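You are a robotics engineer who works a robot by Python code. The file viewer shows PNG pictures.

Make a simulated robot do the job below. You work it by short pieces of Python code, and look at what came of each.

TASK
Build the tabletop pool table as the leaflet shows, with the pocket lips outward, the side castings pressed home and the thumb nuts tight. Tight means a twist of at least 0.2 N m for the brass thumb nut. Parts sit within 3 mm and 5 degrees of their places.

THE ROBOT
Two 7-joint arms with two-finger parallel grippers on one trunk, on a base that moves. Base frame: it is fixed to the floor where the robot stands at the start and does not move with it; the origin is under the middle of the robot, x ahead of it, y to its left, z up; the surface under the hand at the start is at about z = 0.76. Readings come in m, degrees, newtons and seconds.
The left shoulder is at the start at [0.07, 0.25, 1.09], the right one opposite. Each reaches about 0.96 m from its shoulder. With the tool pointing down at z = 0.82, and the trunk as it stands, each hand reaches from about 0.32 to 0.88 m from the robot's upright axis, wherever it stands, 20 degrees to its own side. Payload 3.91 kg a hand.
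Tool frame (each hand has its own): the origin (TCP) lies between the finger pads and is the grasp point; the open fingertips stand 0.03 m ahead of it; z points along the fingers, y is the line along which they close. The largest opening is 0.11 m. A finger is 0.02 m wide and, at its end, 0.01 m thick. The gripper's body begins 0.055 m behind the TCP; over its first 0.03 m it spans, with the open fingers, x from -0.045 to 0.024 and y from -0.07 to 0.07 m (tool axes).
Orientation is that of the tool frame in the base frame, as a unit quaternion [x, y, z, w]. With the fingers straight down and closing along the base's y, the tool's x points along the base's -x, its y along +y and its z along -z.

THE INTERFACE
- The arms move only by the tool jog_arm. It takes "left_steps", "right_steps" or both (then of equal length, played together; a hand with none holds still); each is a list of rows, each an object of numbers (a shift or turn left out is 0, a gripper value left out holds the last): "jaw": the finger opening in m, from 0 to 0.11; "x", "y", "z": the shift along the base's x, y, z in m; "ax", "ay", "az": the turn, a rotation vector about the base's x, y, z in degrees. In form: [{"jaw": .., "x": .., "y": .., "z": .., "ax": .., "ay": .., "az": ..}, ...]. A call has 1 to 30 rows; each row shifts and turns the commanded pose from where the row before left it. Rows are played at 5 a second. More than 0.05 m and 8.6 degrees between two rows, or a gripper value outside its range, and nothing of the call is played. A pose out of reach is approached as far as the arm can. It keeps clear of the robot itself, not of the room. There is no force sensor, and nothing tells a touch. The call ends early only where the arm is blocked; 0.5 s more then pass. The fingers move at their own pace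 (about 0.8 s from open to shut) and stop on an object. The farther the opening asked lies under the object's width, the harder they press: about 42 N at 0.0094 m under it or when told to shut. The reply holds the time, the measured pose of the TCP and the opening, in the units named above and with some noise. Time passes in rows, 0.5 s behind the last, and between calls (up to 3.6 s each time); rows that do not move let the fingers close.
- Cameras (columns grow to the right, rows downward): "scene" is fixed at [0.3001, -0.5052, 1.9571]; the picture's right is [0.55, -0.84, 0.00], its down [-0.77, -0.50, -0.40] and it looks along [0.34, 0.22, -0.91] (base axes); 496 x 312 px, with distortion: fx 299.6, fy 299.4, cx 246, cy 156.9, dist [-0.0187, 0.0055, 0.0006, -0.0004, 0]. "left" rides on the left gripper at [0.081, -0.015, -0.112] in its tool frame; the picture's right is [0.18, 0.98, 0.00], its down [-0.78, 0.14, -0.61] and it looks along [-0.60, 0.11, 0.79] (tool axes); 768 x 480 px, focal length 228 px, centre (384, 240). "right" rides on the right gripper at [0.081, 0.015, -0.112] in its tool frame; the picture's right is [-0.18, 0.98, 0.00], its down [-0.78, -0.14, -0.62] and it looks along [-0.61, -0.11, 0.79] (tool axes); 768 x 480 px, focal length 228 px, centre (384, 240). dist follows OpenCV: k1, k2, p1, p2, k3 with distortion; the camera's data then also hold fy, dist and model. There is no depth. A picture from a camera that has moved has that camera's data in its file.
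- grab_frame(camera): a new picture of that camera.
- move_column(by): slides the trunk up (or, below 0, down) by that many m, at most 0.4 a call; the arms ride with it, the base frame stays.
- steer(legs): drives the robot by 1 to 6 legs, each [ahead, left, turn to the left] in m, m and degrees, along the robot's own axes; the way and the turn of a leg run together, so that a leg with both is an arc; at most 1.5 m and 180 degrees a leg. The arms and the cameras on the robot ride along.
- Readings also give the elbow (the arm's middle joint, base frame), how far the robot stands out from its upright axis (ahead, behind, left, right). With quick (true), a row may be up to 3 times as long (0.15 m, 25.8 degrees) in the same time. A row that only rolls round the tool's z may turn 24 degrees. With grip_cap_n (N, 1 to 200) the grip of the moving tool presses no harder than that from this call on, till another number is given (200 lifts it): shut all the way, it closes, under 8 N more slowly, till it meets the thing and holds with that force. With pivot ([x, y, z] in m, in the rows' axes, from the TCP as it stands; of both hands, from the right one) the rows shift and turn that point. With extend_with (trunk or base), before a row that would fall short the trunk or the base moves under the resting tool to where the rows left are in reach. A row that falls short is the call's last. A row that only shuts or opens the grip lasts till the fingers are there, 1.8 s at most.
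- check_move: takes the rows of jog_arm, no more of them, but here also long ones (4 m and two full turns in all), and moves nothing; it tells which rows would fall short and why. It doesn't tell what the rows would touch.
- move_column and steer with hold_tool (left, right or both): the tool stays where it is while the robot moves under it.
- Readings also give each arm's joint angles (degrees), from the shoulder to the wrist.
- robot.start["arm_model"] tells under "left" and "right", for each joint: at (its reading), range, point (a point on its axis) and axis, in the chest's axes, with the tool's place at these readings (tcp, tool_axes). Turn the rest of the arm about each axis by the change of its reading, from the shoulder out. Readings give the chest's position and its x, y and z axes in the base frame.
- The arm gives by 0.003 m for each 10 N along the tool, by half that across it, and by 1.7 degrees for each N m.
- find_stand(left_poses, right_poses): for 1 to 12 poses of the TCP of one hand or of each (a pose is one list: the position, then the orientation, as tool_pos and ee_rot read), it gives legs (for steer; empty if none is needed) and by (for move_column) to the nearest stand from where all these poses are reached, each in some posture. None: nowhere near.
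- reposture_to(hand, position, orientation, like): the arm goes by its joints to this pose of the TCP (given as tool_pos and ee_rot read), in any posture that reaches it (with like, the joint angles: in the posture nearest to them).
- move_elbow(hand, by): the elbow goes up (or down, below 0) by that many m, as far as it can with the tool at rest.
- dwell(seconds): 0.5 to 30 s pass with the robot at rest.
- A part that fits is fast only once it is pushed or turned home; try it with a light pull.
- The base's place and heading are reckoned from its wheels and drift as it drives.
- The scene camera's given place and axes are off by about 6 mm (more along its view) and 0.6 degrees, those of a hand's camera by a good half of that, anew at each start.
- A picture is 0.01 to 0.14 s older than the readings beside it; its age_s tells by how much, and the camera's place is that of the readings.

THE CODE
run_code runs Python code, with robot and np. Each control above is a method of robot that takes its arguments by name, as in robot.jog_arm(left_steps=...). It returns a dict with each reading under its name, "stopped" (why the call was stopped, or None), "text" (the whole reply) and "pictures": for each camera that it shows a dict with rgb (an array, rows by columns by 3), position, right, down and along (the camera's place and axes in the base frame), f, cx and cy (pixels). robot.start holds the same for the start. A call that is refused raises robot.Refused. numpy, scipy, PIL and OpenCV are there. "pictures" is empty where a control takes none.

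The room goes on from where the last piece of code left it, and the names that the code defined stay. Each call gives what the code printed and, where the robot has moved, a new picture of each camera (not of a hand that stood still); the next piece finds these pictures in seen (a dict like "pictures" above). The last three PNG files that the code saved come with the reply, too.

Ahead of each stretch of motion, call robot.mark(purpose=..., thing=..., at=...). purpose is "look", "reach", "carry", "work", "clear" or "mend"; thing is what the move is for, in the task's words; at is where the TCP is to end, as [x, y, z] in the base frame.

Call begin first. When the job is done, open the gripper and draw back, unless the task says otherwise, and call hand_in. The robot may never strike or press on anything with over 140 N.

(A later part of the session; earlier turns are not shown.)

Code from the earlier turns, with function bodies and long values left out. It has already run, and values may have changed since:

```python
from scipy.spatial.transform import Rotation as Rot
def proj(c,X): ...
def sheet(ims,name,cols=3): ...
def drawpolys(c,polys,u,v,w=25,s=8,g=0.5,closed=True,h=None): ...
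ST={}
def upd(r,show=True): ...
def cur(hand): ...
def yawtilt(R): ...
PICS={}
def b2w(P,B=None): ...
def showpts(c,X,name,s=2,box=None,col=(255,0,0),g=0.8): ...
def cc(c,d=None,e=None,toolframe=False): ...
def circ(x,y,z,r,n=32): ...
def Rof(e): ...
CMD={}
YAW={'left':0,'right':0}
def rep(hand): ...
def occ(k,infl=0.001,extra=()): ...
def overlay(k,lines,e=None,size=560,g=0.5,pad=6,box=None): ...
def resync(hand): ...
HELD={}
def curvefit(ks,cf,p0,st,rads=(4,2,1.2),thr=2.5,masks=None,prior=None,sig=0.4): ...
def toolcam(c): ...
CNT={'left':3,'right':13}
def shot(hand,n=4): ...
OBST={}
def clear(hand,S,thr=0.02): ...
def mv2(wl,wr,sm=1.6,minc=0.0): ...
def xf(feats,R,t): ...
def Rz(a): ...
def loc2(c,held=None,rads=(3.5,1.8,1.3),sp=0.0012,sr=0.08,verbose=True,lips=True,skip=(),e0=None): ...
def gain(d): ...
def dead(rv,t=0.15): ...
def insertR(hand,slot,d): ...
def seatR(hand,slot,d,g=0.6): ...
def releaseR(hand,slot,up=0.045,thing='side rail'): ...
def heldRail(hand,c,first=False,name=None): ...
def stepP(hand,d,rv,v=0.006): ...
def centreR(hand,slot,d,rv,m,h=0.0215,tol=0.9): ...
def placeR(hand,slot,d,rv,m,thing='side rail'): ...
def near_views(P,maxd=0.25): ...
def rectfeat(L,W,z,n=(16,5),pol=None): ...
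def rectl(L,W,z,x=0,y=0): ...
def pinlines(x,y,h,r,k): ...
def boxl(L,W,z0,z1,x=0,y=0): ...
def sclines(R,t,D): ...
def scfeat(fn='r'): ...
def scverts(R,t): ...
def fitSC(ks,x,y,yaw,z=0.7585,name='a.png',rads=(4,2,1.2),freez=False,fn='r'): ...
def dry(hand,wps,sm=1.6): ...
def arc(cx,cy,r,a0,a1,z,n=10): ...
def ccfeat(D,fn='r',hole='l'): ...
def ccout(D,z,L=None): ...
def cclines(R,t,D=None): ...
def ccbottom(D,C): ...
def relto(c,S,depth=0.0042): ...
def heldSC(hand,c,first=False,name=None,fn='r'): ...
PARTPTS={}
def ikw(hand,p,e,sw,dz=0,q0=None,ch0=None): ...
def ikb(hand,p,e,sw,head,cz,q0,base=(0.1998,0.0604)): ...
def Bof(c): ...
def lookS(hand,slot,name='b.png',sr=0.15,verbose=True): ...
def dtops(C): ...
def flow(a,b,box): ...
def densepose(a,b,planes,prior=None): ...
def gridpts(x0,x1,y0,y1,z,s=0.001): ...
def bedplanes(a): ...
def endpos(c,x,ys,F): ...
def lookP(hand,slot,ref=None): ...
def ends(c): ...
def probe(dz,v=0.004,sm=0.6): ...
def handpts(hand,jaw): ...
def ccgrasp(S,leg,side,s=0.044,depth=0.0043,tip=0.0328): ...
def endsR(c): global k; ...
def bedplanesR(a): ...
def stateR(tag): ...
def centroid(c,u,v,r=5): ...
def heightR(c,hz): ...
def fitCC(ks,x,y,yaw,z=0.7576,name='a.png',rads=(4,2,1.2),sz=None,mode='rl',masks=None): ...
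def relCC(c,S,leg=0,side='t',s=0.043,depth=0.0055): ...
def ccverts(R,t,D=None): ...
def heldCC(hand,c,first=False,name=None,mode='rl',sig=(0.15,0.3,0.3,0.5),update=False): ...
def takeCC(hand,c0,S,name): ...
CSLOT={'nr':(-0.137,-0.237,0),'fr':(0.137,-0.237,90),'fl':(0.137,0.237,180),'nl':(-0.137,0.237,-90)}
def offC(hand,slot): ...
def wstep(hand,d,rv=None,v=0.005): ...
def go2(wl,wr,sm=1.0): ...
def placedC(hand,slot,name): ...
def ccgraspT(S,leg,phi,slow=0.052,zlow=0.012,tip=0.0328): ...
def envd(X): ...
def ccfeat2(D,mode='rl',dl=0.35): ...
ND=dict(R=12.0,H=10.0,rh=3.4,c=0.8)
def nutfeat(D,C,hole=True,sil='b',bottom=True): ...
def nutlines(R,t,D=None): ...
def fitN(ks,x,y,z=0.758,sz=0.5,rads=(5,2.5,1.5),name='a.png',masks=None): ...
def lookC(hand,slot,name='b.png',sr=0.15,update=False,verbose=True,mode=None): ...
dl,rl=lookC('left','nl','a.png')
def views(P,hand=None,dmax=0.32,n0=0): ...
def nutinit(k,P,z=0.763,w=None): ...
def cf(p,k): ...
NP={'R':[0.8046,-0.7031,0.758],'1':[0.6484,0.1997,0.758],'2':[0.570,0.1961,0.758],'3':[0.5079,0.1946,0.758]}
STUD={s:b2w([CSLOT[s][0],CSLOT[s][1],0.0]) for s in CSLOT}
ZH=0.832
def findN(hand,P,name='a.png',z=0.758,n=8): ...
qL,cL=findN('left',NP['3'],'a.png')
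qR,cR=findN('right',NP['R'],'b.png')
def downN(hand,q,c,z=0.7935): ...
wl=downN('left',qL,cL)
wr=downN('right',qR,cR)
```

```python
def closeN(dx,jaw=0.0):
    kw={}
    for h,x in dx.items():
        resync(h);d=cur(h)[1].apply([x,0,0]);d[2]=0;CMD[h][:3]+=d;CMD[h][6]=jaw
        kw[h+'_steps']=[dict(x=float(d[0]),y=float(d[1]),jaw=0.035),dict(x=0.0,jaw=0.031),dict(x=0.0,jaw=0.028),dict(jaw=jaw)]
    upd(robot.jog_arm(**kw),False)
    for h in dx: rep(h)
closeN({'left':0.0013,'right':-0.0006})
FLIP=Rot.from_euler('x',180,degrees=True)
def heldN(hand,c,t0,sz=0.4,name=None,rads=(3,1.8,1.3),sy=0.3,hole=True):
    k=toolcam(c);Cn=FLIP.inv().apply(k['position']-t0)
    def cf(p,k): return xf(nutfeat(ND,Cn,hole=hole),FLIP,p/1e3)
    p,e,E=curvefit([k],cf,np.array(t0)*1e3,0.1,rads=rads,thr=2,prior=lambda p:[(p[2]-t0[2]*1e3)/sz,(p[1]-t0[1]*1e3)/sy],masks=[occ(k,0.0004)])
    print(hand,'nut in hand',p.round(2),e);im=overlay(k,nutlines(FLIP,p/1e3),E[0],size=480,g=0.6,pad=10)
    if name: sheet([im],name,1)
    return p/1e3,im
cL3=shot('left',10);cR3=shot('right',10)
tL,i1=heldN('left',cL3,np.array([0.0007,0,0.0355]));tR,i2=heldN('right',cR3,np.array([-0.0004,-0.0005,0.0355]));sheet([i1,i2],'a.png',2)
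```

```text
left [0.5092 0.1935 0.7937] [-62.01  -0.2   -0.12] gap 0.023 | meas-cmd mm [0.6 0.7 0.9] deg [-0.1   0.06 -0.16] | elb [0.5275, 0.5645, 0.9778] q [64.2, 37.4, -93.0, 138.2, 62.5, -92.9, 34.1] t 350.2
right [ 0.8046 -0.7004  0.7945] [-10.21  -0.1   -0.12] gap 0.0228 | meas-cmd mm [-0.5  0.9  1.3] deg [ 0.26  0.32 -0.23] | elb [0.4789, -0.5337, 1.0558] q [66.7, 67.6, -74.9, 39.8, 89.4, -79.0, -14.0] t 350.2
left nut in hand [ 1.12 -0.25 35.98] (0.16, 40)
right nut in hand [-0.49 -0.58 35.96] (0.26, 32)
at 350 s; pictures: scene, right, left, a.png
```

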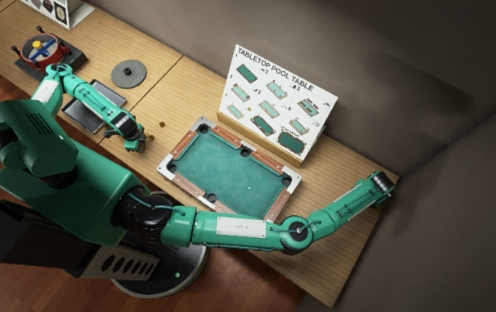

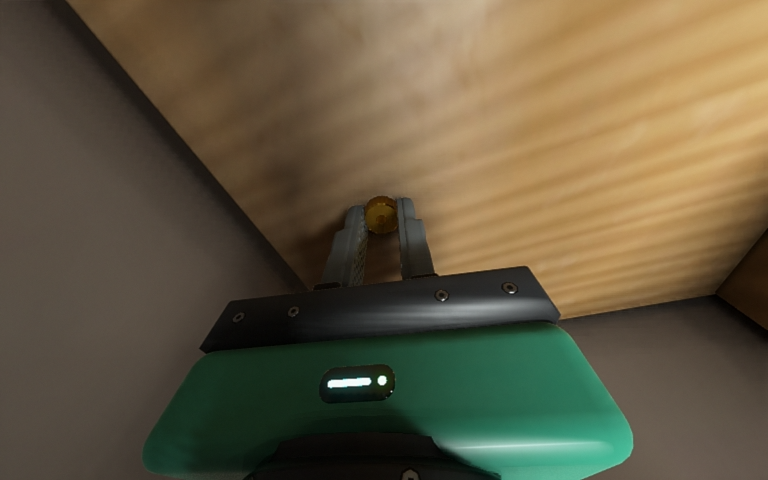

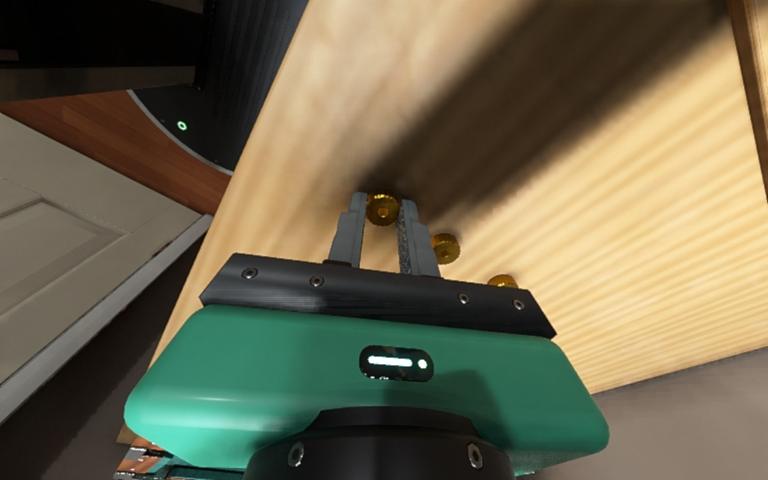

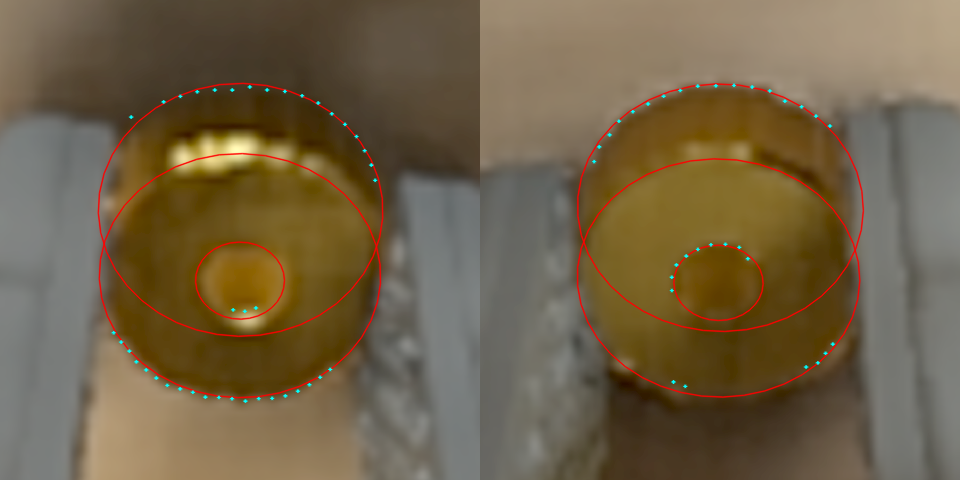

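```python
nutp=np.concatenate([circ(0,0,z,0.012,12) for z in(0,0.012)]+[[[0,0,0]]])
def takeN(hand,t): HELD[hand]=dict(R=FLIP,t=np.array(t),anchor=(FLIP,np.array(t)));PARTPTS[hand]=nutp
takeN('left',[0.0011,-0.0002,0.0358]);takeN('right',[-0.0004,-0.00055,0.0358])
def nuttcp(hand,slot,dz,yaw): return STUD[slot]+[0,0,dz]-Rof([yaw,0,0]).apply(HELD[hand]['t'])
pl=nuttcp('left','nl',0.046,42);pr=nuttcp('right','fr',0.046,182);print(pl,pr)
resync('left');resync('right')
wl=[dict(d=[0,0,0.03],v=0.02),dict(p=[0.495,0.15,0.90],e=[-30,0,0]),dict(p=[0.472,0.06,0.93],e=[20,0,0]),dict(p=pl+[0,0,0.012],e=[42,0,0]),dict(p=pl,v=0.01)]
wr=[dict(d=[0,0,0.03],v=0.02),dict(p=[0.78,-0.63,0.89],e=[5,0,0]),dict(p=[0.755,-0.56,0.935],e=[60,0,0]),dict(p=pr+[0,-0.003,0.015],e=[182,0,0]),dict(p=pr,v=0.01)]
a=dry('left',wl);b=dry('right',wr)
```

```text
[0.46489602 0.03065727 0.90982879] [ 0.72828009 -0.45059781  0.90982879]
clear: {'tip-bench': (2.6, 0), 'part-bench': (-0.1, 0), 'tip-stud': (14.8, 18), 'part-stud': (12.0, 18)} of 19
18 every row is in reach
clear: {'tip-bench': (3.5, 0), 'part-bench': (0.7, 0), 'tip-stud': (14.8, 30), 'part-stud': (12.0, 30)} of 31
30 every row is in reach
at 350 s; pictures: scene
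```

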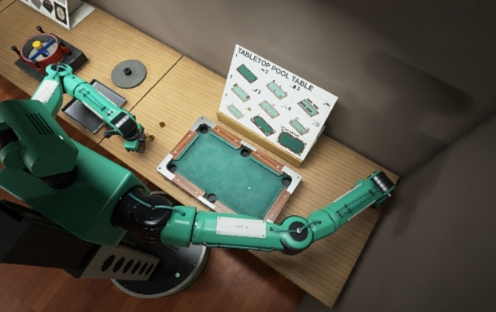

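```python
robot.mark(purpose='carry',thing='brass thumb nuts',at=[float(v) for v in pl])
mv2(wl,wr,minc=-0.002)
def lookN(hand,slot,name='a.png',refit=True,sr=0.15,held=True,n=8):
    c=shot(hand,n);H=HELD[hand];ims=[]
    if refit: t,im=heldN(hand,c,H['t']);ims.append(im)
    k=loc2(c,[FLIP.apply(nutp)+H['t']] if held else None,sr=sr);p,R=k['tp'];P=p+R.apply(H['t']);d=P-STUD[slot];x,y,_=CSLOT[slot]
    print(hand,'nut-stud',(d*1e3).round(2),'tilt',yawtilt(R),'J7',c['q'][6])
    if name:
        u,v=proj(k,P);L=nutlines(R*FLIP,P)+[b2w(circ(x,y,0.021,0.0036,16)),b2w(circ(x,y,0.0335,0.002,12))]
        ims+=[drawpolys(k,L,u,v,40,6,0.6),showpts(k,c['uv'],None,1.0,g=0.7)];sheet([np.concatenate(ims,1)],name,1)
    return d,c
dl,cL4=lookN('left','nl','a.png');dr_,cR4=lookN('right','fr','b.png')
```

```text
clear: {'tip-bench': (2.6, 0), 'part-bench': (-0.1, 0), 'tip-stud': (14.8, 18), 'part-stud': (12.0, 18)} of 19
clear: {'tip-bench': (3.5, 0), 'part-bench': (0.7, 0), 'tip-stud': (14.8, 30), 'part-stud': (12.0, 30)} of 31
left [0.4643 0.0311 0.9097] [41.69  0.08  0.21] gap 0.023 | meas-cmd mm [-0.6  0.4 -0.1] deg [ 0.21  0.08 -0.31] | elb [0.6411, 0.3531, 1.0544] q [79.9, 3.7, -88.0, 131.7, 83.2, -97.7, 164.3] t 356.7
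right [ 0.7294 -0.4521  0.9099] [-178.17    0.34   -0.01] gap 0.0228 | meas-cmd mm [ 1.1 -1.5  0.1] deg [-0.01  0.34 -0.17] | elb [0.38, -0.5737, 1.1113] q [70.0, 84.7, -71.5, 103.2, 87.9, -89.2, -158.9] t 356.7
left nut in hand [ 0.72 -0.09 36.45] (0.24, 44)
loc 210 [ 0.01 -0.15  0.13] [-0.17 -1.    0.91] sd [0.1  0.16 0.32] mad 0.15 
left nut-stud [-0.73 -0.42 46.78] tilt [41.81  0.2   0.12] J7 164.3
right nut in hand [-1.01 -0.53 36.48] (0.37, 44)
loc 333 [ 0.12 -0.02  0.14] [0.72 0.34 0.84] sd [0.21 0.21 0.37] mad 0.19 
right nut-stud [ 1.64 -1.09 46.92] tilt [-178.03    0.32   -0.12] J7 -158.9
Traceback (most recent call last):
  File "code222", line 12, in <module>
    dl,cL4=lookN('left','nl','a.png');dr_,cR4=lookN('right','fr','b.png')
                                              ~~~~~^^^^^^^^^^^^^^^^^^^^^^
  File "code222", line 10, in lookN
    ims+=[drawpolys(k,L,u,v,40,6,0.6),showpts(k,c['uv'],None,1.0,g=0.7)];sheet([np.concatenate(ims,1)],name,1)
                                                                                ~~~~~~~~~~~~~~^^^^^^^
ValueError: all the input array dimensions except for the concatenation axis must match exactly, but along dimension 0, the array at index 0 has size 479 and the array at index 1 has size 480
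at 357 s; pictures: scene, right, left, a.png
```

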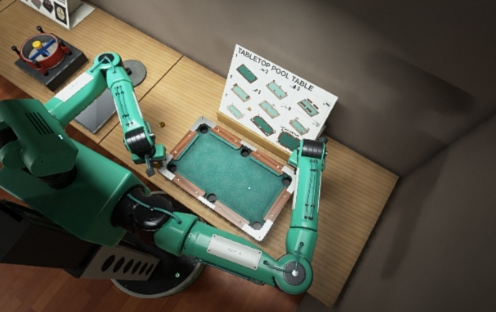

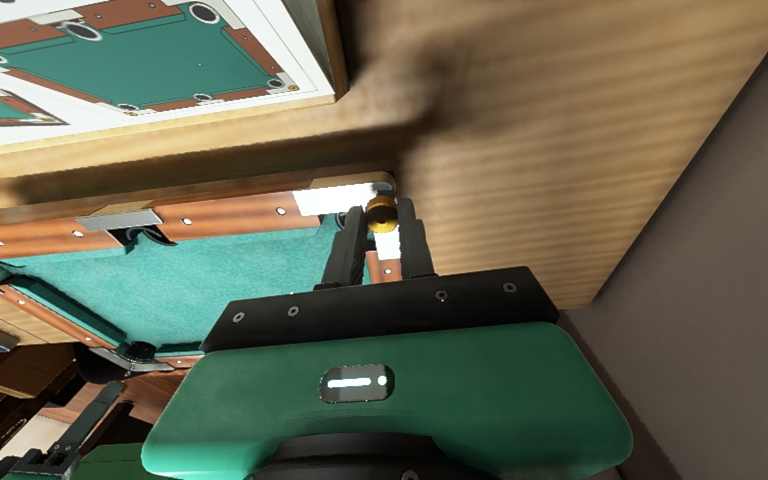

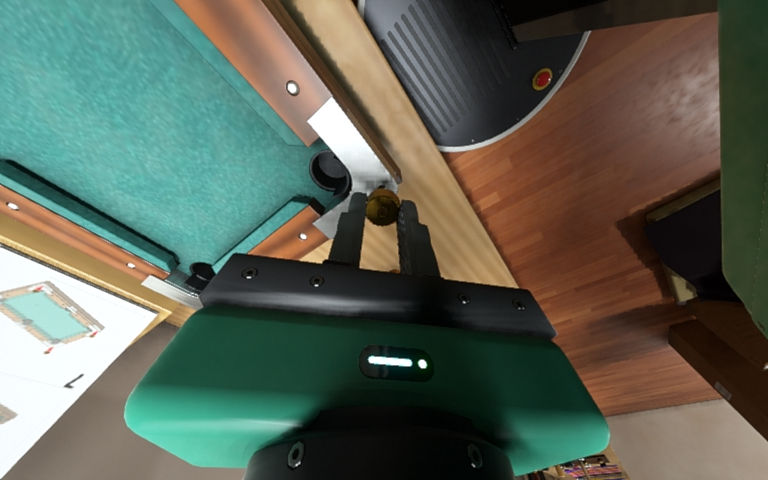

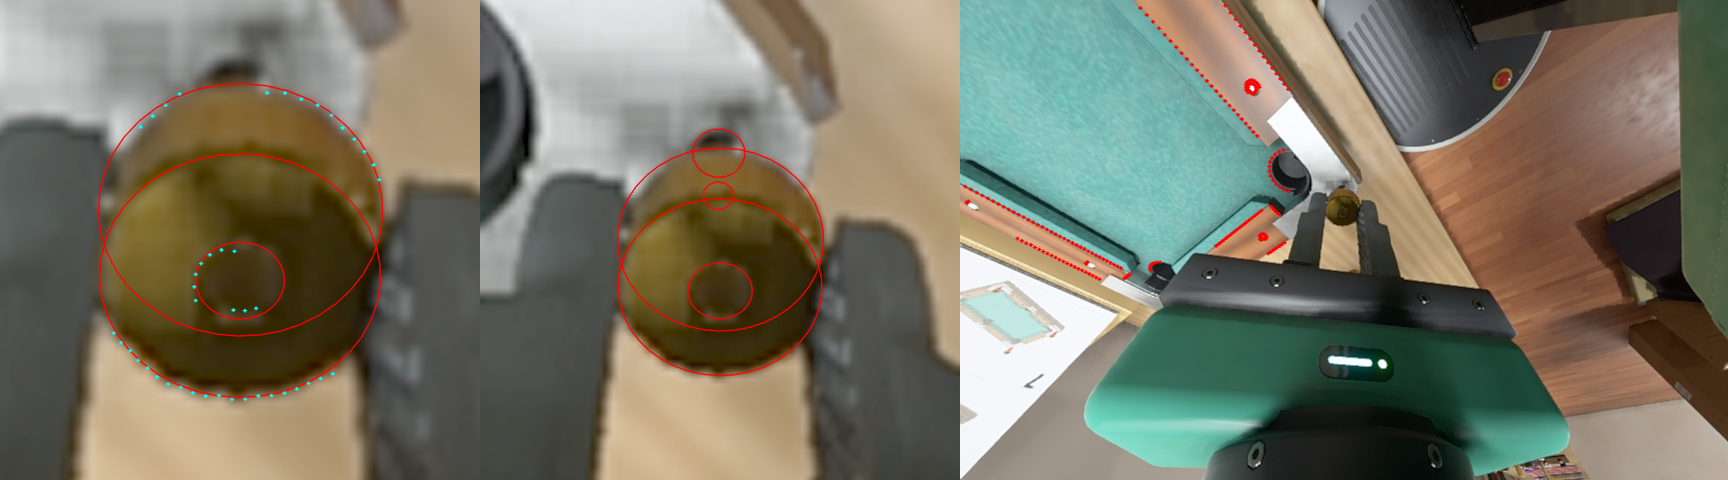

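```python
def hcat(ims):
    h=max(i.shape[0] for i in ims);return np.concatenate([np.pad(i,((0,h-i.shape[0]),(0,0),(0,0))) for i in ims],1)
def lookN(hand,slot,name='a.png',refit=True,sr=0.15,held=True,n=8):
    c=shot(hand,n);H=HELD[hand];ims=[]
    if refit: t,im=heldN(hand,c,H['t']);ims.append(im)
    k=loc2(c,[FLIP.apply(nutp)+H['t']] if held else None,sr=sr);p,R=k['tp'];P=p+R.apply(H['t']);d=P-STUD[slot];x,y,_=CSLOT[slot]
    print(hand,'nut-stud',(d*1e3).round(2),'tilt',yawtilt(R),'J7',c['q'][6])
    if name:
        u,v=proj(k,P);L=nutlines(R*FLIP,P)+[b2w(circ(x,y,0.021,0.0036,16)),b2w(circ(x,y,0.0335,0.002,12))]
        ims+=[drawpolys(k,L,u,v,40,6,0.6),showpts(k,c['uv'],None,1.0,g=0.7)];sheet([hcat(ims)],name,1)
    return d,c
dr_,cR4=lookN('right','fr','b.png')
for h,cs in(('left',[cL3,cL4]),('right',[cR3,cR4])):
  for c in cs:
    k=toolcam(c);t0=HELD[h]['t'];Cn=FLIP.inv().apply(k['position']-t0)
    def cf(p,k): return xf(nutfeat(dict(ND,R=p[2]),Cn,hole=False),FLIP,np.r_[p[:2]/1e3,0.0356])
    p,e,E=curvefit([k],cf,np.r_[t0[:2]*1e3,12.3],0.1,rads=(2,1.3),thr=2,masks=[occ(k,0.0004)]);print(h,p.round(2),e)
```

```text
right nut in hand [-1.01 -0.54 36.48] (0.37, 44)
loc 330 [ 0.12 -0.01  0.14] [0.7  0.37 0.78] sd [0.21 0.2  0.37] mad 0.17 
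right nut-stud [ 1.61 -1.06 46.86] tilt [-178.03    0.33   -0.13] J7 -158.9
left [ 1.27 -0.19 12.33] (0.19, 36)
left [ 1.12 -0.03 12.19] (0.12, 34)
right [ 0.28 -0.25 11.86] (0.16, 30)
right [-0.69 -0.68 12.09] (0.34, 37)
at 357 s; pictures: b.png
```

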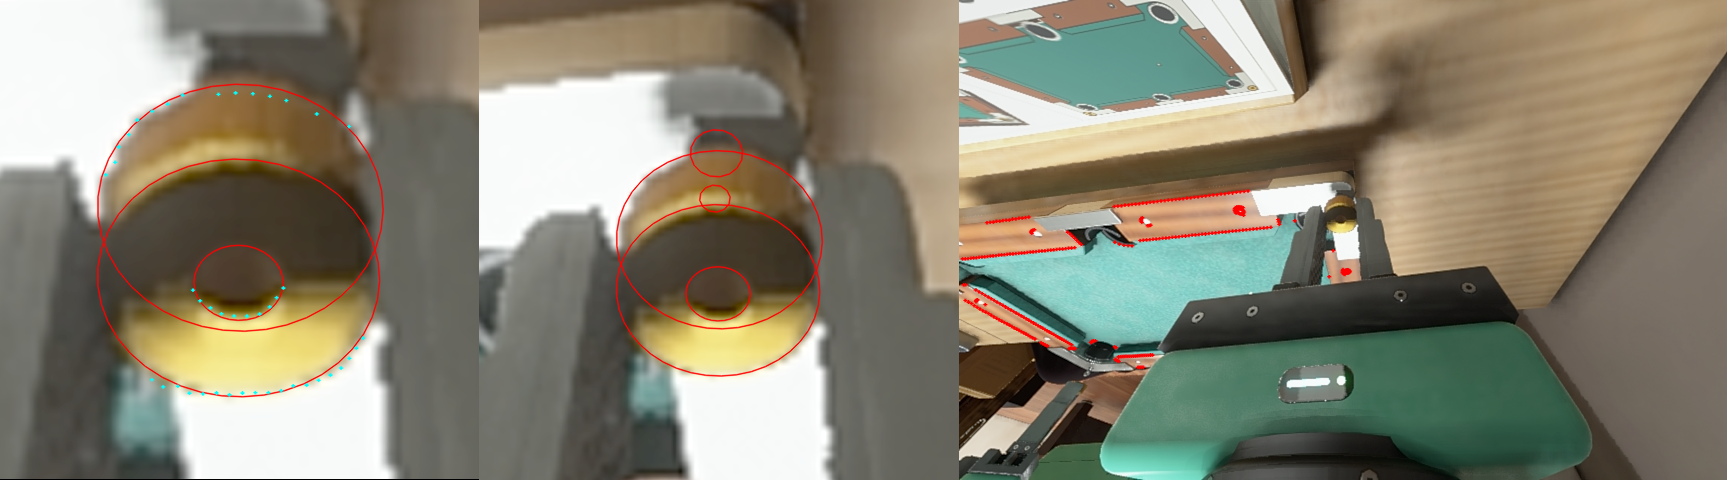

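```python
ND.update(R=12.2,H=11.6)
wl=wstep('left',[-dl[0]*0.7,-dl[1]*0.7,0.036-dl[2]],v=0.004);wr=wstep('right',[-dr_[0]*0.7,-dr_[1]*0.7,0.036-dr_[2]],v=0.004)
go2([wl],[wr])
dl,cL4=lookN('left','nl','a.png');dr_,cR4=lookN('right','fr','b.png')
```

```text
left [0.4643 0.0307 0.8985] [41.69  0.08  0.21] gap 0.023 | meas-cmd mm [-0.5 -0.7 -0.4] deg [ 0.  0. -0.] | elb [0.6394, 0.356, 1.0472] q [79.0, 3.9, -89.5, 131.5, 81.5, -97.1, 164.0] t 357.7
right [ 0.7279 -0.4505  0.9008] [-178.05    0.34   -0.12] gap 0.0228 | meas-cmd mm [-0.4  0.9  1.8] deg [0.11 0.01 0.12] | elb [0.3773, -0.576, 1.1099] q [69.1, 84.6, -72.0, 103.2, 87.5, -87.9, -158.7] t 357.7
left nut in hand [ 1.27 -0.16 35.28] (0.32, 43)
loc 200 [-0.04 -0.13  0.08] [-0.38 -0.36  1.23] sd [0.1  0.15 0.31] mad 0.17 
left nut-stud [-0.94 -0.21 35.9 ] tilt [41.77  0.15  0.09] J7 164.0
right nut in hand [-0.89 -0.59 35.9 ] (0.37, 46)
loc 295 [-0.1  -0.04  0.01] [ 2.37 -0.22  0.9 ] sd [0.24 0.3  0.46] mad 0.20 
right nut-stud [ 1.8  -0.12 37.87] tilt [-178.04    0.31   -0.02] J7 -158.7
at 358 s; pictures: scene, right, left, a.png, b.png
```

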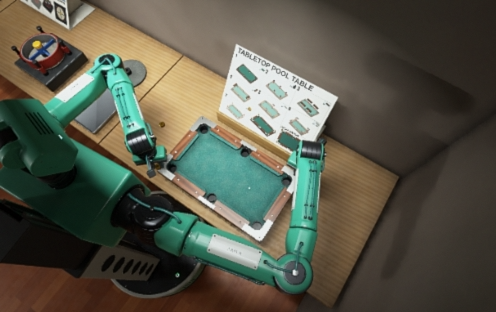

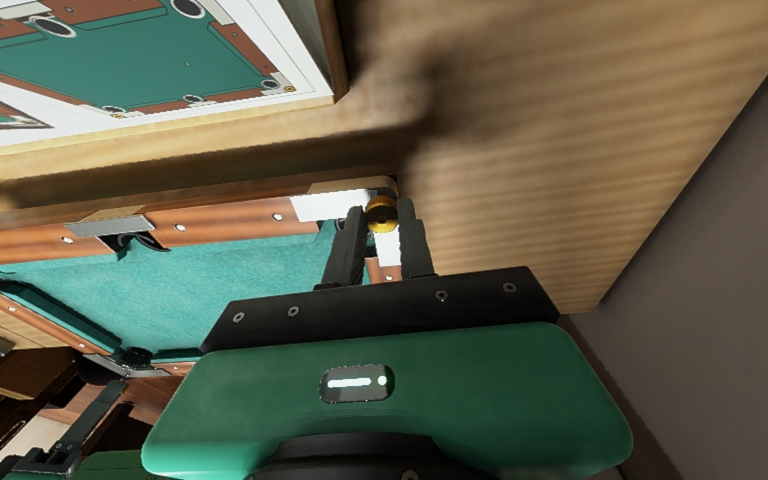

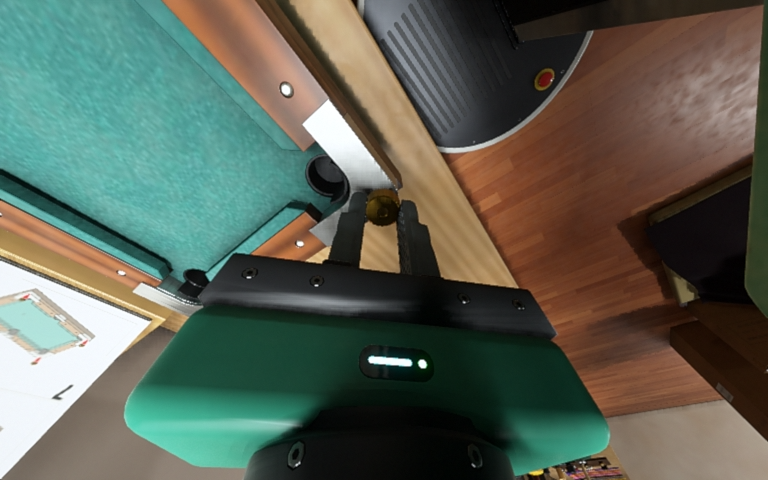

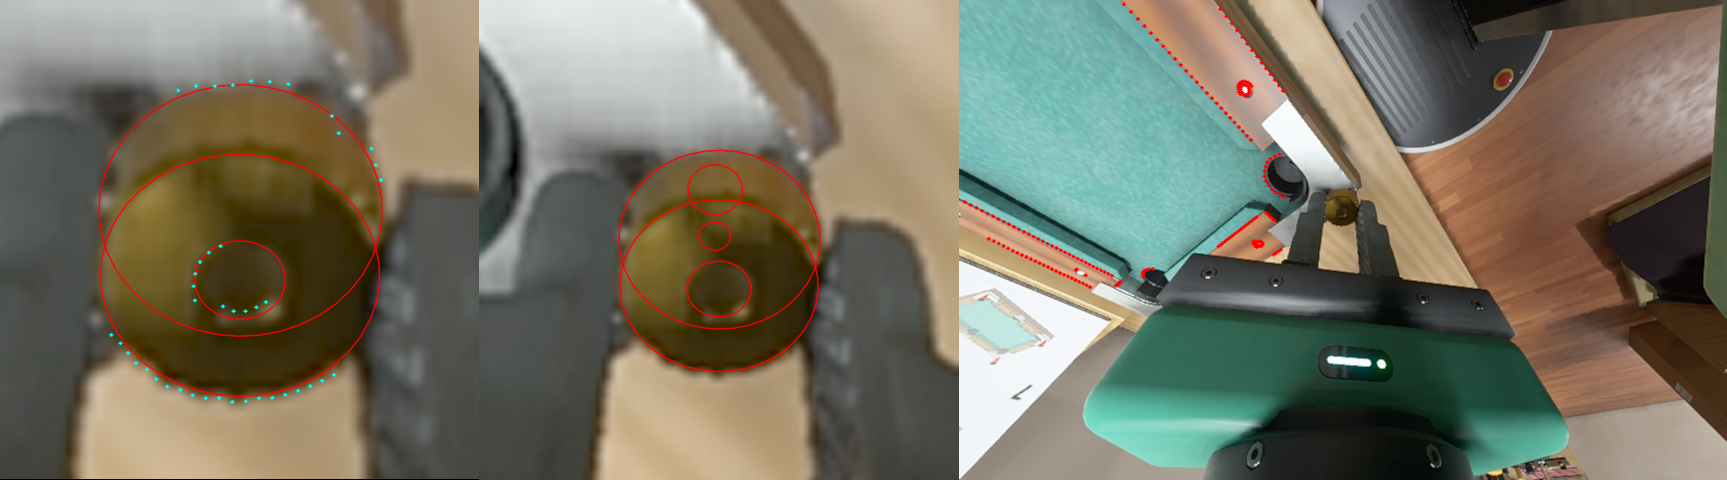

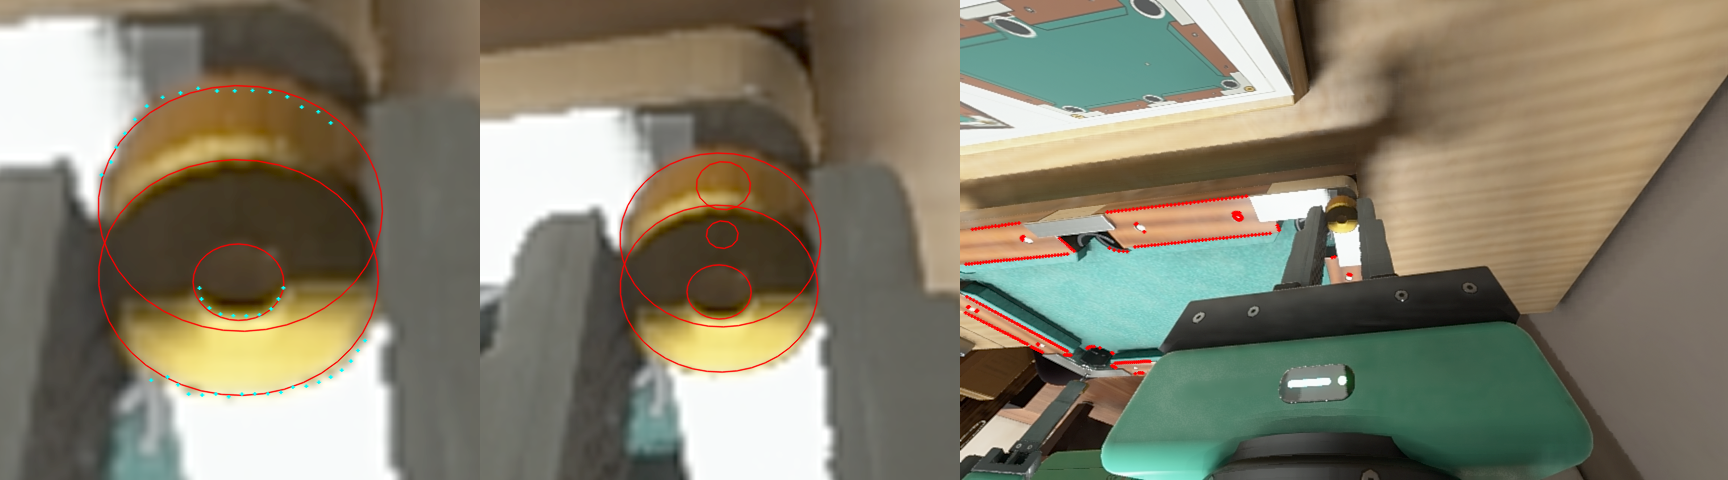

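```python
c0=PICS['R%d'%(CNT['right']-1)];c1=cR4;H=HELD['right']
for c in(c0,c1):
  for sr in(0.05,0.15,0.4):
    k=loc2(dict(c),[FLIP.apply(nutp)+H['t']],sr=sr,verbose=2 if sr==0.15 else False);p,R=k['tp'];print(sr,((p+R.apply(H['t'])-STUD['fr'])*1e3).round(2))
```

```text
0.05 [ 1.64 -1.27 47.26]
loc 330 [ 0.12 -0.01  0.14] [0.7  0.37 0.78] sd [0.21 0.2  0.37] mad 0.17 {'cloth': (13, 0.58), 'fr': (99, 0.13), 'nl': (27, 0.28), 'fl': (67, 0.15), 'r': (8, 0.83), 'l': (84, 0.23), 'dtops': (32, 0.13)}
0.15 [ 1.61 -1.06 46.86]
0.4 [ 1.62 -1.05 46.83]
0.05 [ 1.52  0.04 37.28]
loc 295 [-0.1  -0.04  0.01] [ 2.37 -0.22  0.9 ] sd [0.24 0.3  0.46] mad 0.20 {'cloth': (14, 0.67), 'fr': (88, 0.09), 'nl': (27, 0.2), 'fl': (62, 0.19), 'r': (5, 0.63), 'l': (83, 0.25), 'dtops': (16, 0.27)}
0.15 [ 1.8  -0.12 37.87]
0.4 [ 1.92 -0.2  38.12]
at 358 s; pictures: none, as the robot has not moved
```

```python
wl=wstep('left',[0.0008,0.0002,-0.0013],v=0.003);wr=wstep('right',[-0.0012,0.0,-0.0026],v=0.003)
go2([wl],[wr])
dl,cL4=lookN('left','nl',None,refit=False);dr_,cR4=lookN('right','fr',None,refit=False)
```

```text
left [0.464  0.0311 0.8968] [41.69  0.08  0.21] gap 0.023 | meas-cmd mm [-1.1  0.2 -0.4] deg [ 0.  0. -0.] | elb [0.6394, 0.356, 1.0472] q [79.0, 4.1, -89.6, 131.4, 81.3, -97.1, 163.7] t 358.6
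right [ 0.727  -0.4502  0.8974] [-178.05    0.34   -0.12] gap 0.0228 | meas-cmd mm [ 0.3  0.3 -0.8] deg [ 0.  0. -0.] | elb [0.3765, -0.5766, 1.108] q [68.8, 84.8, -72.1, 103.5, 87.4, -87.4, -158.6] t 358.6
loc 189 [-0.04 -0.12  0.  ] [ 1.12 -0.8   1.91] sd [0.1  0.15 0.31] mad 0.16 
left nut-stud [ 0.24 -0.24 34.87] tilt [41.69  0.14  0.1 ] J7 163.7
loc 286 [-0.04  0.02  0.02] [ 1.22 -0.29  0.89] sd [0.24 0.31 0.45] mad 0.20 
right nut-stud [-0.29  0.15 34.46] tilt [-178.04    0.36   -0.08] J7 -158.6
at 359 s; pictures: scene
```

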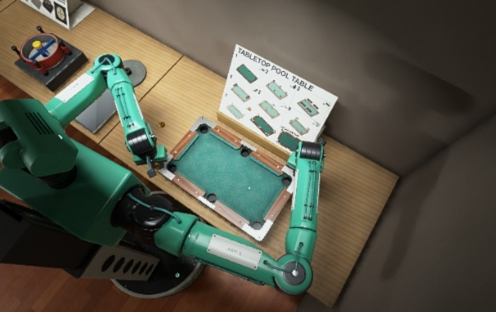

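```python
robot.mark(purpose='work',thing='brass thumb nuts',at=[0.464,0.031,0.883])
wl=wstep('left',[0,0,-0.0045],v=0.002);wr=wstep('right',[0,0,-0.0042],v=0.002)
go2([wl],[wr])
dl,cL4=lookN('left','nl','a.png');dr_,cR4=lookN('right','fr','b.png')
```

```text
left [0.4641 0.0305 0.8924] [41.69  0.08  0.21] gap 0.023 | meas-cmd mm [ 0.1 -0.6  0.1] deg [ 0.  0. -0.] | elb [0.6383, 0.3541, 1.0439] q [78.6, 4.1, -90.3, 131.3, 80.6, -96.8, 163.7] t 359.7
right [ 0.7266 -0.45    0.8935] [-178.17    0.23   -0.  ] gap 0.0228 | meas-cmd mm [-0.4  0.2  0.3] deg [-0.11 -0.11 -0.12] | elb [0.3797, -0.5753, 1.1077] q [68.4, 84.8, -72.3, 103.4, 87.3, -86.8, -158.8] t 359.7
left nut in hand [ 1.11 -0.08 35.44] (0.26, 47)
loc 186 [-0.06 -0.09  0.04] [ 0.51 -0.35  1.41] sd [0.11 0.14 0.31] mad 0.16 
left nut-stud [-0.28 -0.41 29.98] tilt [41.73  0.11  0.11] J7 163.7
right nut in hand [-1.51 -0.52 36.47] (0.36, 40)
loc 282 [0.09 0.04 0.13] [ 1.85 -1.38  1.31] sd [0.25 0.29 0.46] mad 0.21 
right nut-stud [ 0.   -0.73 30.99] tilt [-178.04    0.27   -0.1 ] J7 -158.8
at 360 s; pictures: scene, right, left, a.png, b.png
```

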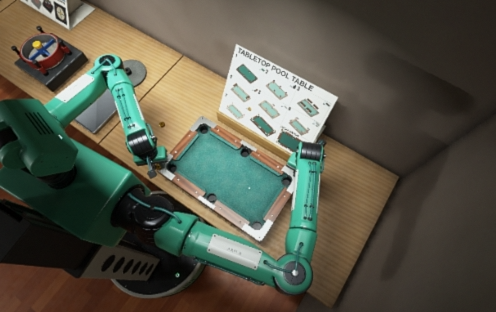

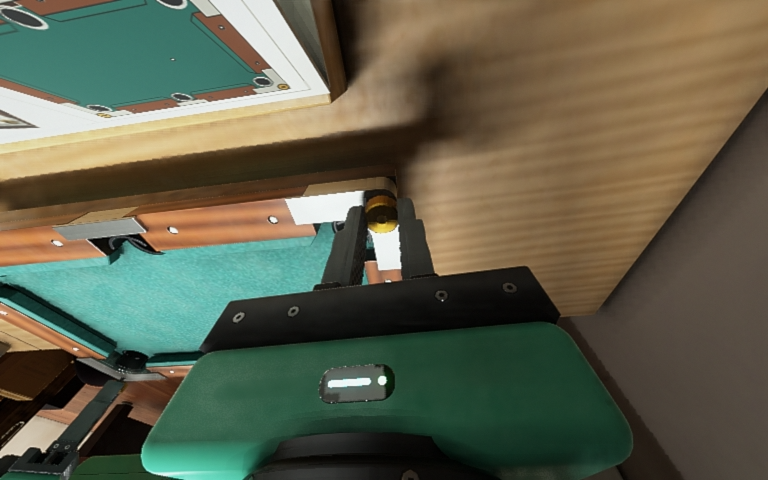

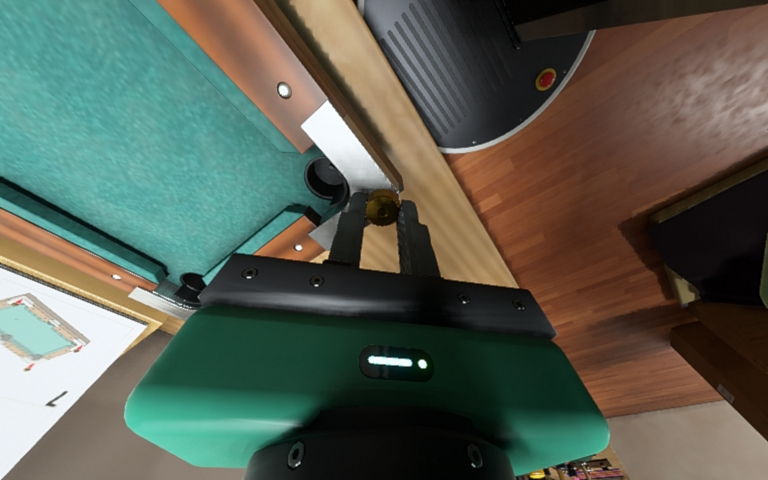

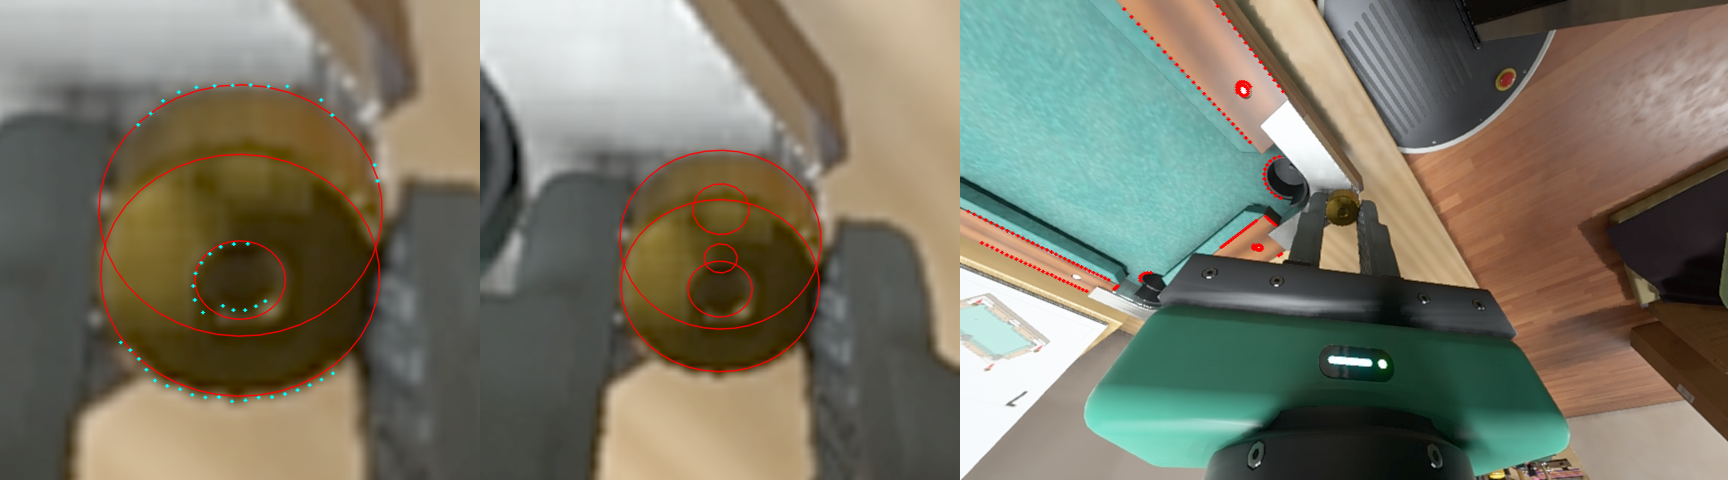

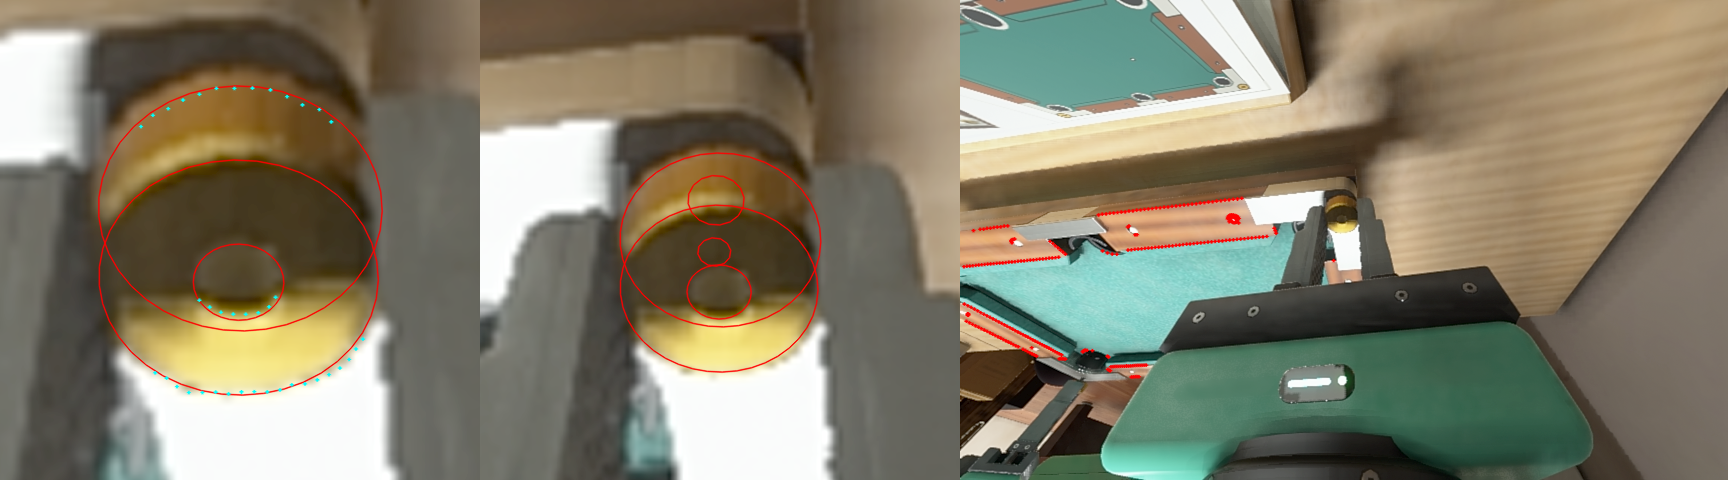

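```python
wl=wstep('left',[0.0001,0.0002,-0.0035],v=0.002);wr=wstep('right',[0,0.0003,-0.004],v=0.002)
go2([wl],[wr])
dl,cL4=lookN('left','nl',None);dr_,cR4=lookN('right','fr',None)
```

```text
left [0.4649 0.0314 0.8908] [41.69 -0.03  0.25] gap 0.023 | meas-cmd mm [0.7 0.7 1.9] deg [-0.04  0.11 -0.  ] | elb [0.6408, 0.3538, 1.0391] q [78.3, 4.2, -90.7, 131.2, 80.2, -96.6, 163.4] t 360.5
right [ 0.7275 -0.4498  0.8896] [-178.17    0.12    0.11] gap 0.0225 | meas-cmd mm [ 0.9 -0.1  0.1] deg [-0.11 -0.12  0.  ] | elb [0.3783, -0.5789, 1.1062] q [68.0, 84.7, -72.5, 103.3, 87.0, -86.2, -158.7] t 360.5
left nut in hand [ 1.16 -0.   35.46] (0.29, 49)
loc 181 [-0.03 -0.09  0.04] [-0.38 -1.   -0.04] sd [0.11 0.14 0.32] mad 0.16 
left nut-stud [-0.44 -0.16 26.93] tilt [41.72  0.03  0.17] J7 163.4
right nut in hand [-1.12 -0.33 36.4 ] (0.29, 43)
loc 280 [0.15 0.03 0.12] [ 1.09 -1.28  1.36] sd [0.25 0.32 0.46] mad 0.25 
right nut-stud [ 0.22 -0.46 27.13] tilt [-178.05    0.15   -0.04] J7 -158.7
at 361 s; pictures: scene, right, left
```

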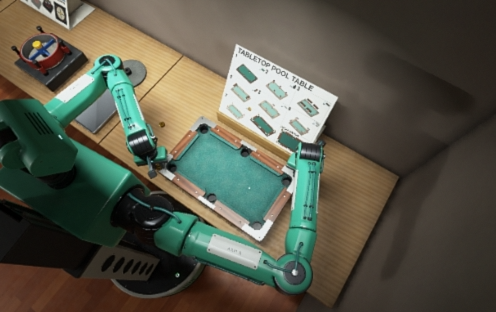

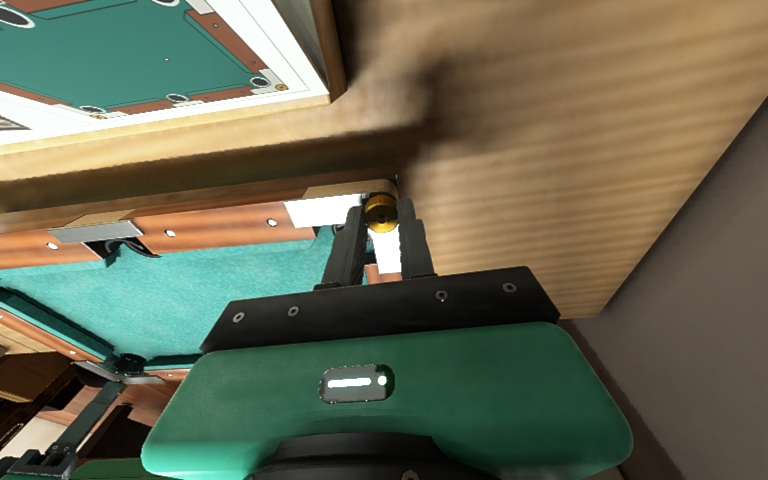

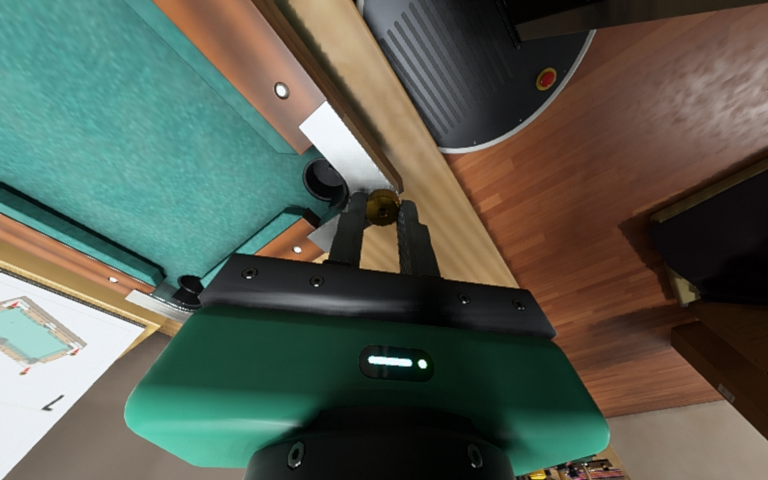

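```python
wl=wstep('left',[0.0002,0.0,-0.003],v=0.002);wr=wstep('right',[0,0.0002,-0.003],v=0.002)
go2([wl],[wr])
dl,cL4=lookN('left','nl',None);dr_,cR4=lookN('right','fr',None)
```

```text
left [0.4649 0.0314 0.8908] [41.69  0.08  0.21] gap 0.023 | meas-cmd mm [-0.2  0.   3. ] deg [ 0.05 -0.11 -0.  ] | elb [0.6424, 0.3557, 1.0456] q [78.3, 4.3, -90.7, 131.2, 80.1, -96.6, 163.3] t 361.2
right [ 0.7275 -0.4498  0.8896] [-178.05    0.12    0.11] gap 0.0225 | meas-cmd mm [ 0.  -0.2  3. ] deg [-0.   -0.    0.12] | elb [0.3788, -0.577, 1.1069] q [67.9, 84.7, -72.5, 103.3, 87.0, -86.2, -158.7] t 361.2
left nut in hand [ 1.17 -0.06 35.45] (0.3, 51)
loc 181 [-0.06 -0.06  0.02] [-0.37 -1.    0.04] sd [0.11 0.14 0.32] mad 0.16 
left nut-stud [-0.39 -0.16 27.01] tilt [41.7   0.08  0.13] J7 163.3
right nut in hand [-1.09 -0.59 36.33] (0.27, 44)
loc 279 [0.14 0.01 0.03] [ 1.13 -1.23  1.38] sd [0.25 0.32 0.46] mad 0.24 
right nut-stud [ 0.28 -0.42 27.16] tilt [-178.02    0.12   -0.03] J7 -158.7
at 361 s; pictures: scene
```

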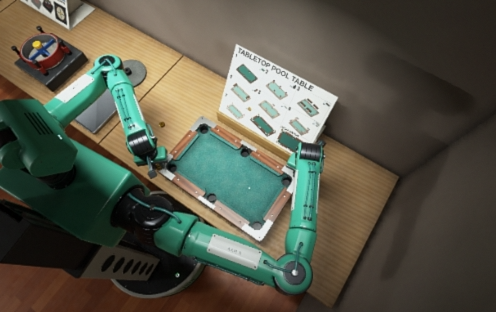

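```python
def prof(deg,vmax):
    a=abs(deg);n=max(2,int(np.ceil(a/vmax+1)));w=np.ones(n);w[0]=w[-1]=0.5
    return np.sign(deg)*a*w/w.sum()
def turnrows(hand,deg,vmax=22,ecc=None,dz=0.0,d0=None,n=None):
    """deg about world up (negative = clockwise); ecc: axis point in tool frame"""
    p,R=cur(hand);ax=-R.apply([0,0,1]);P=prof(deg,vmax)
    if n and n>len(P): w=np.ones(n);w[0]=w[-1]=0.5;P=deg*w/w.sum()
    rows=[];o=np.zeros(3) if ecc is None else R.apply([ecc[0],ecc[1],0])
    for a in P:
        Q=Rot.from_rotvec(np.radians(a)*ax);d=o-Q.apply(o);o=Q.apply(o);d=d+np.array([0,0,dz])*a/deg+(0 if d0 is None else np.array(d0)*a/deg);r=dict(ax=float(a*ax[0]),ay=float(a*ax[1]),az=float(a*ax[2]))
        if np.abs(d).max()>1e-7: r.update(x=float(d[0]),y=float(d[1]),z=float(d[2]))
        rows.append(r)
    return rows
def play(rows,**kw):
    n=max(len(r) for r in rows.values());A={h+'_steps':r+[{'x':0.0}]*(n-len(r)) for h,r in rows.items()}
    for i in range(0,n,30):
        r=upd(robot.jog_arm(**{k:v[i:i+30] for k,v in A.items()},**kw),False)
        if r['stopped']: print('STOPPED',r['text']);break
    for h,rw in rows.items():
        YAW[h]=YAW[h]+sum(x.get('az',0) for x in rw);js=[x['jaw'] for x in rw if 'jaw' in x]
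        if js: CMD[h][6]=js[-1]
        resync(h);p,R=cur(h);print(h,p,yawtilt(R),'gap',ST[h+'_finger_gap'],'q',ST[h+'_joint angles'])
    return r
rows={'left':turnrows('left',-322,18,ecc=HELD['left']['t']),'right':turnrows('right',-320,18,ecc=HELD['right']['t'])};print(len(rows['left']),rows['left'][3])
try:
    r=play(rows);print(r['text'][:300])
    dl,cL4=lookN('left','nl','a.png');dr_,cR4=lookN('right','fr','b.png')
except robot.Refused as e: print('refused',e)
```

```text
19 {'ax': -0.025449219281171446, 'ay': 0.06683994389858232, 'az': -17.888745915746863, 'x': -1.0152583983797552e-05, 'y': -0.0003475058283849052, 'z': -1.2839857442094097e-06}
left [0.4652 0.0311 0.8893] [80.18  0.32  0.03] gap 0.023 q [92.8, 2.7, -99.7, 131.2, 85.7, -81.4, -155.9]
right [ 0.7273 -0.4497  0.8899] [-137.91    0.47   -0.06] gap 0.0224 q [64.6, 84.4, -68.9, 103.3, 86.5, -86.8, 161.2]
time_s: 365.4
left_tool_pos: [0.4652, 0.0311, 0.8893]
left_ee_rot: [-0.644, 0.765, 0.002, 0.002]
left_finger_gap: 0.023
left_joint angles: [92.8, 2.7, -99.7, 131.2, 85.7, -81.4, -155.9]
left_elbow: [0.6472, 0.3472, 1.1379]
right_tool_pos: [0.7273, -0.4497, 0.8899]
right_ee_rot: [0.933, 0.359, -0.004
left nut in hand [ 1.12 -0.03 35.39] (0.24, 46)
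loc 193 [-0.07  0.09  0.22] [-1.07 -0.52  0.12] sd [0.09 0.13 0.25] mad 0.17 
left nut-stud [-0.11 -0.16 25.59] tilt [80.4   0.24  0.1 ] J7 -155.9
right nut in hand [-0.5  -0.52 35.72] (0.25, 38)
loc 258 [ 0.12 -0.22  0.2 ] [ 1.44 -0.53 -0.62] sd [0.13 0.12 0.29] mad 0.23 
right nut-stud [ 0.11 -0.12 25.45] tilt [-137.7     0.23    0.  ] J7 161.2
at 365 s; pictures: scene, right, left, a.png, b.png
```

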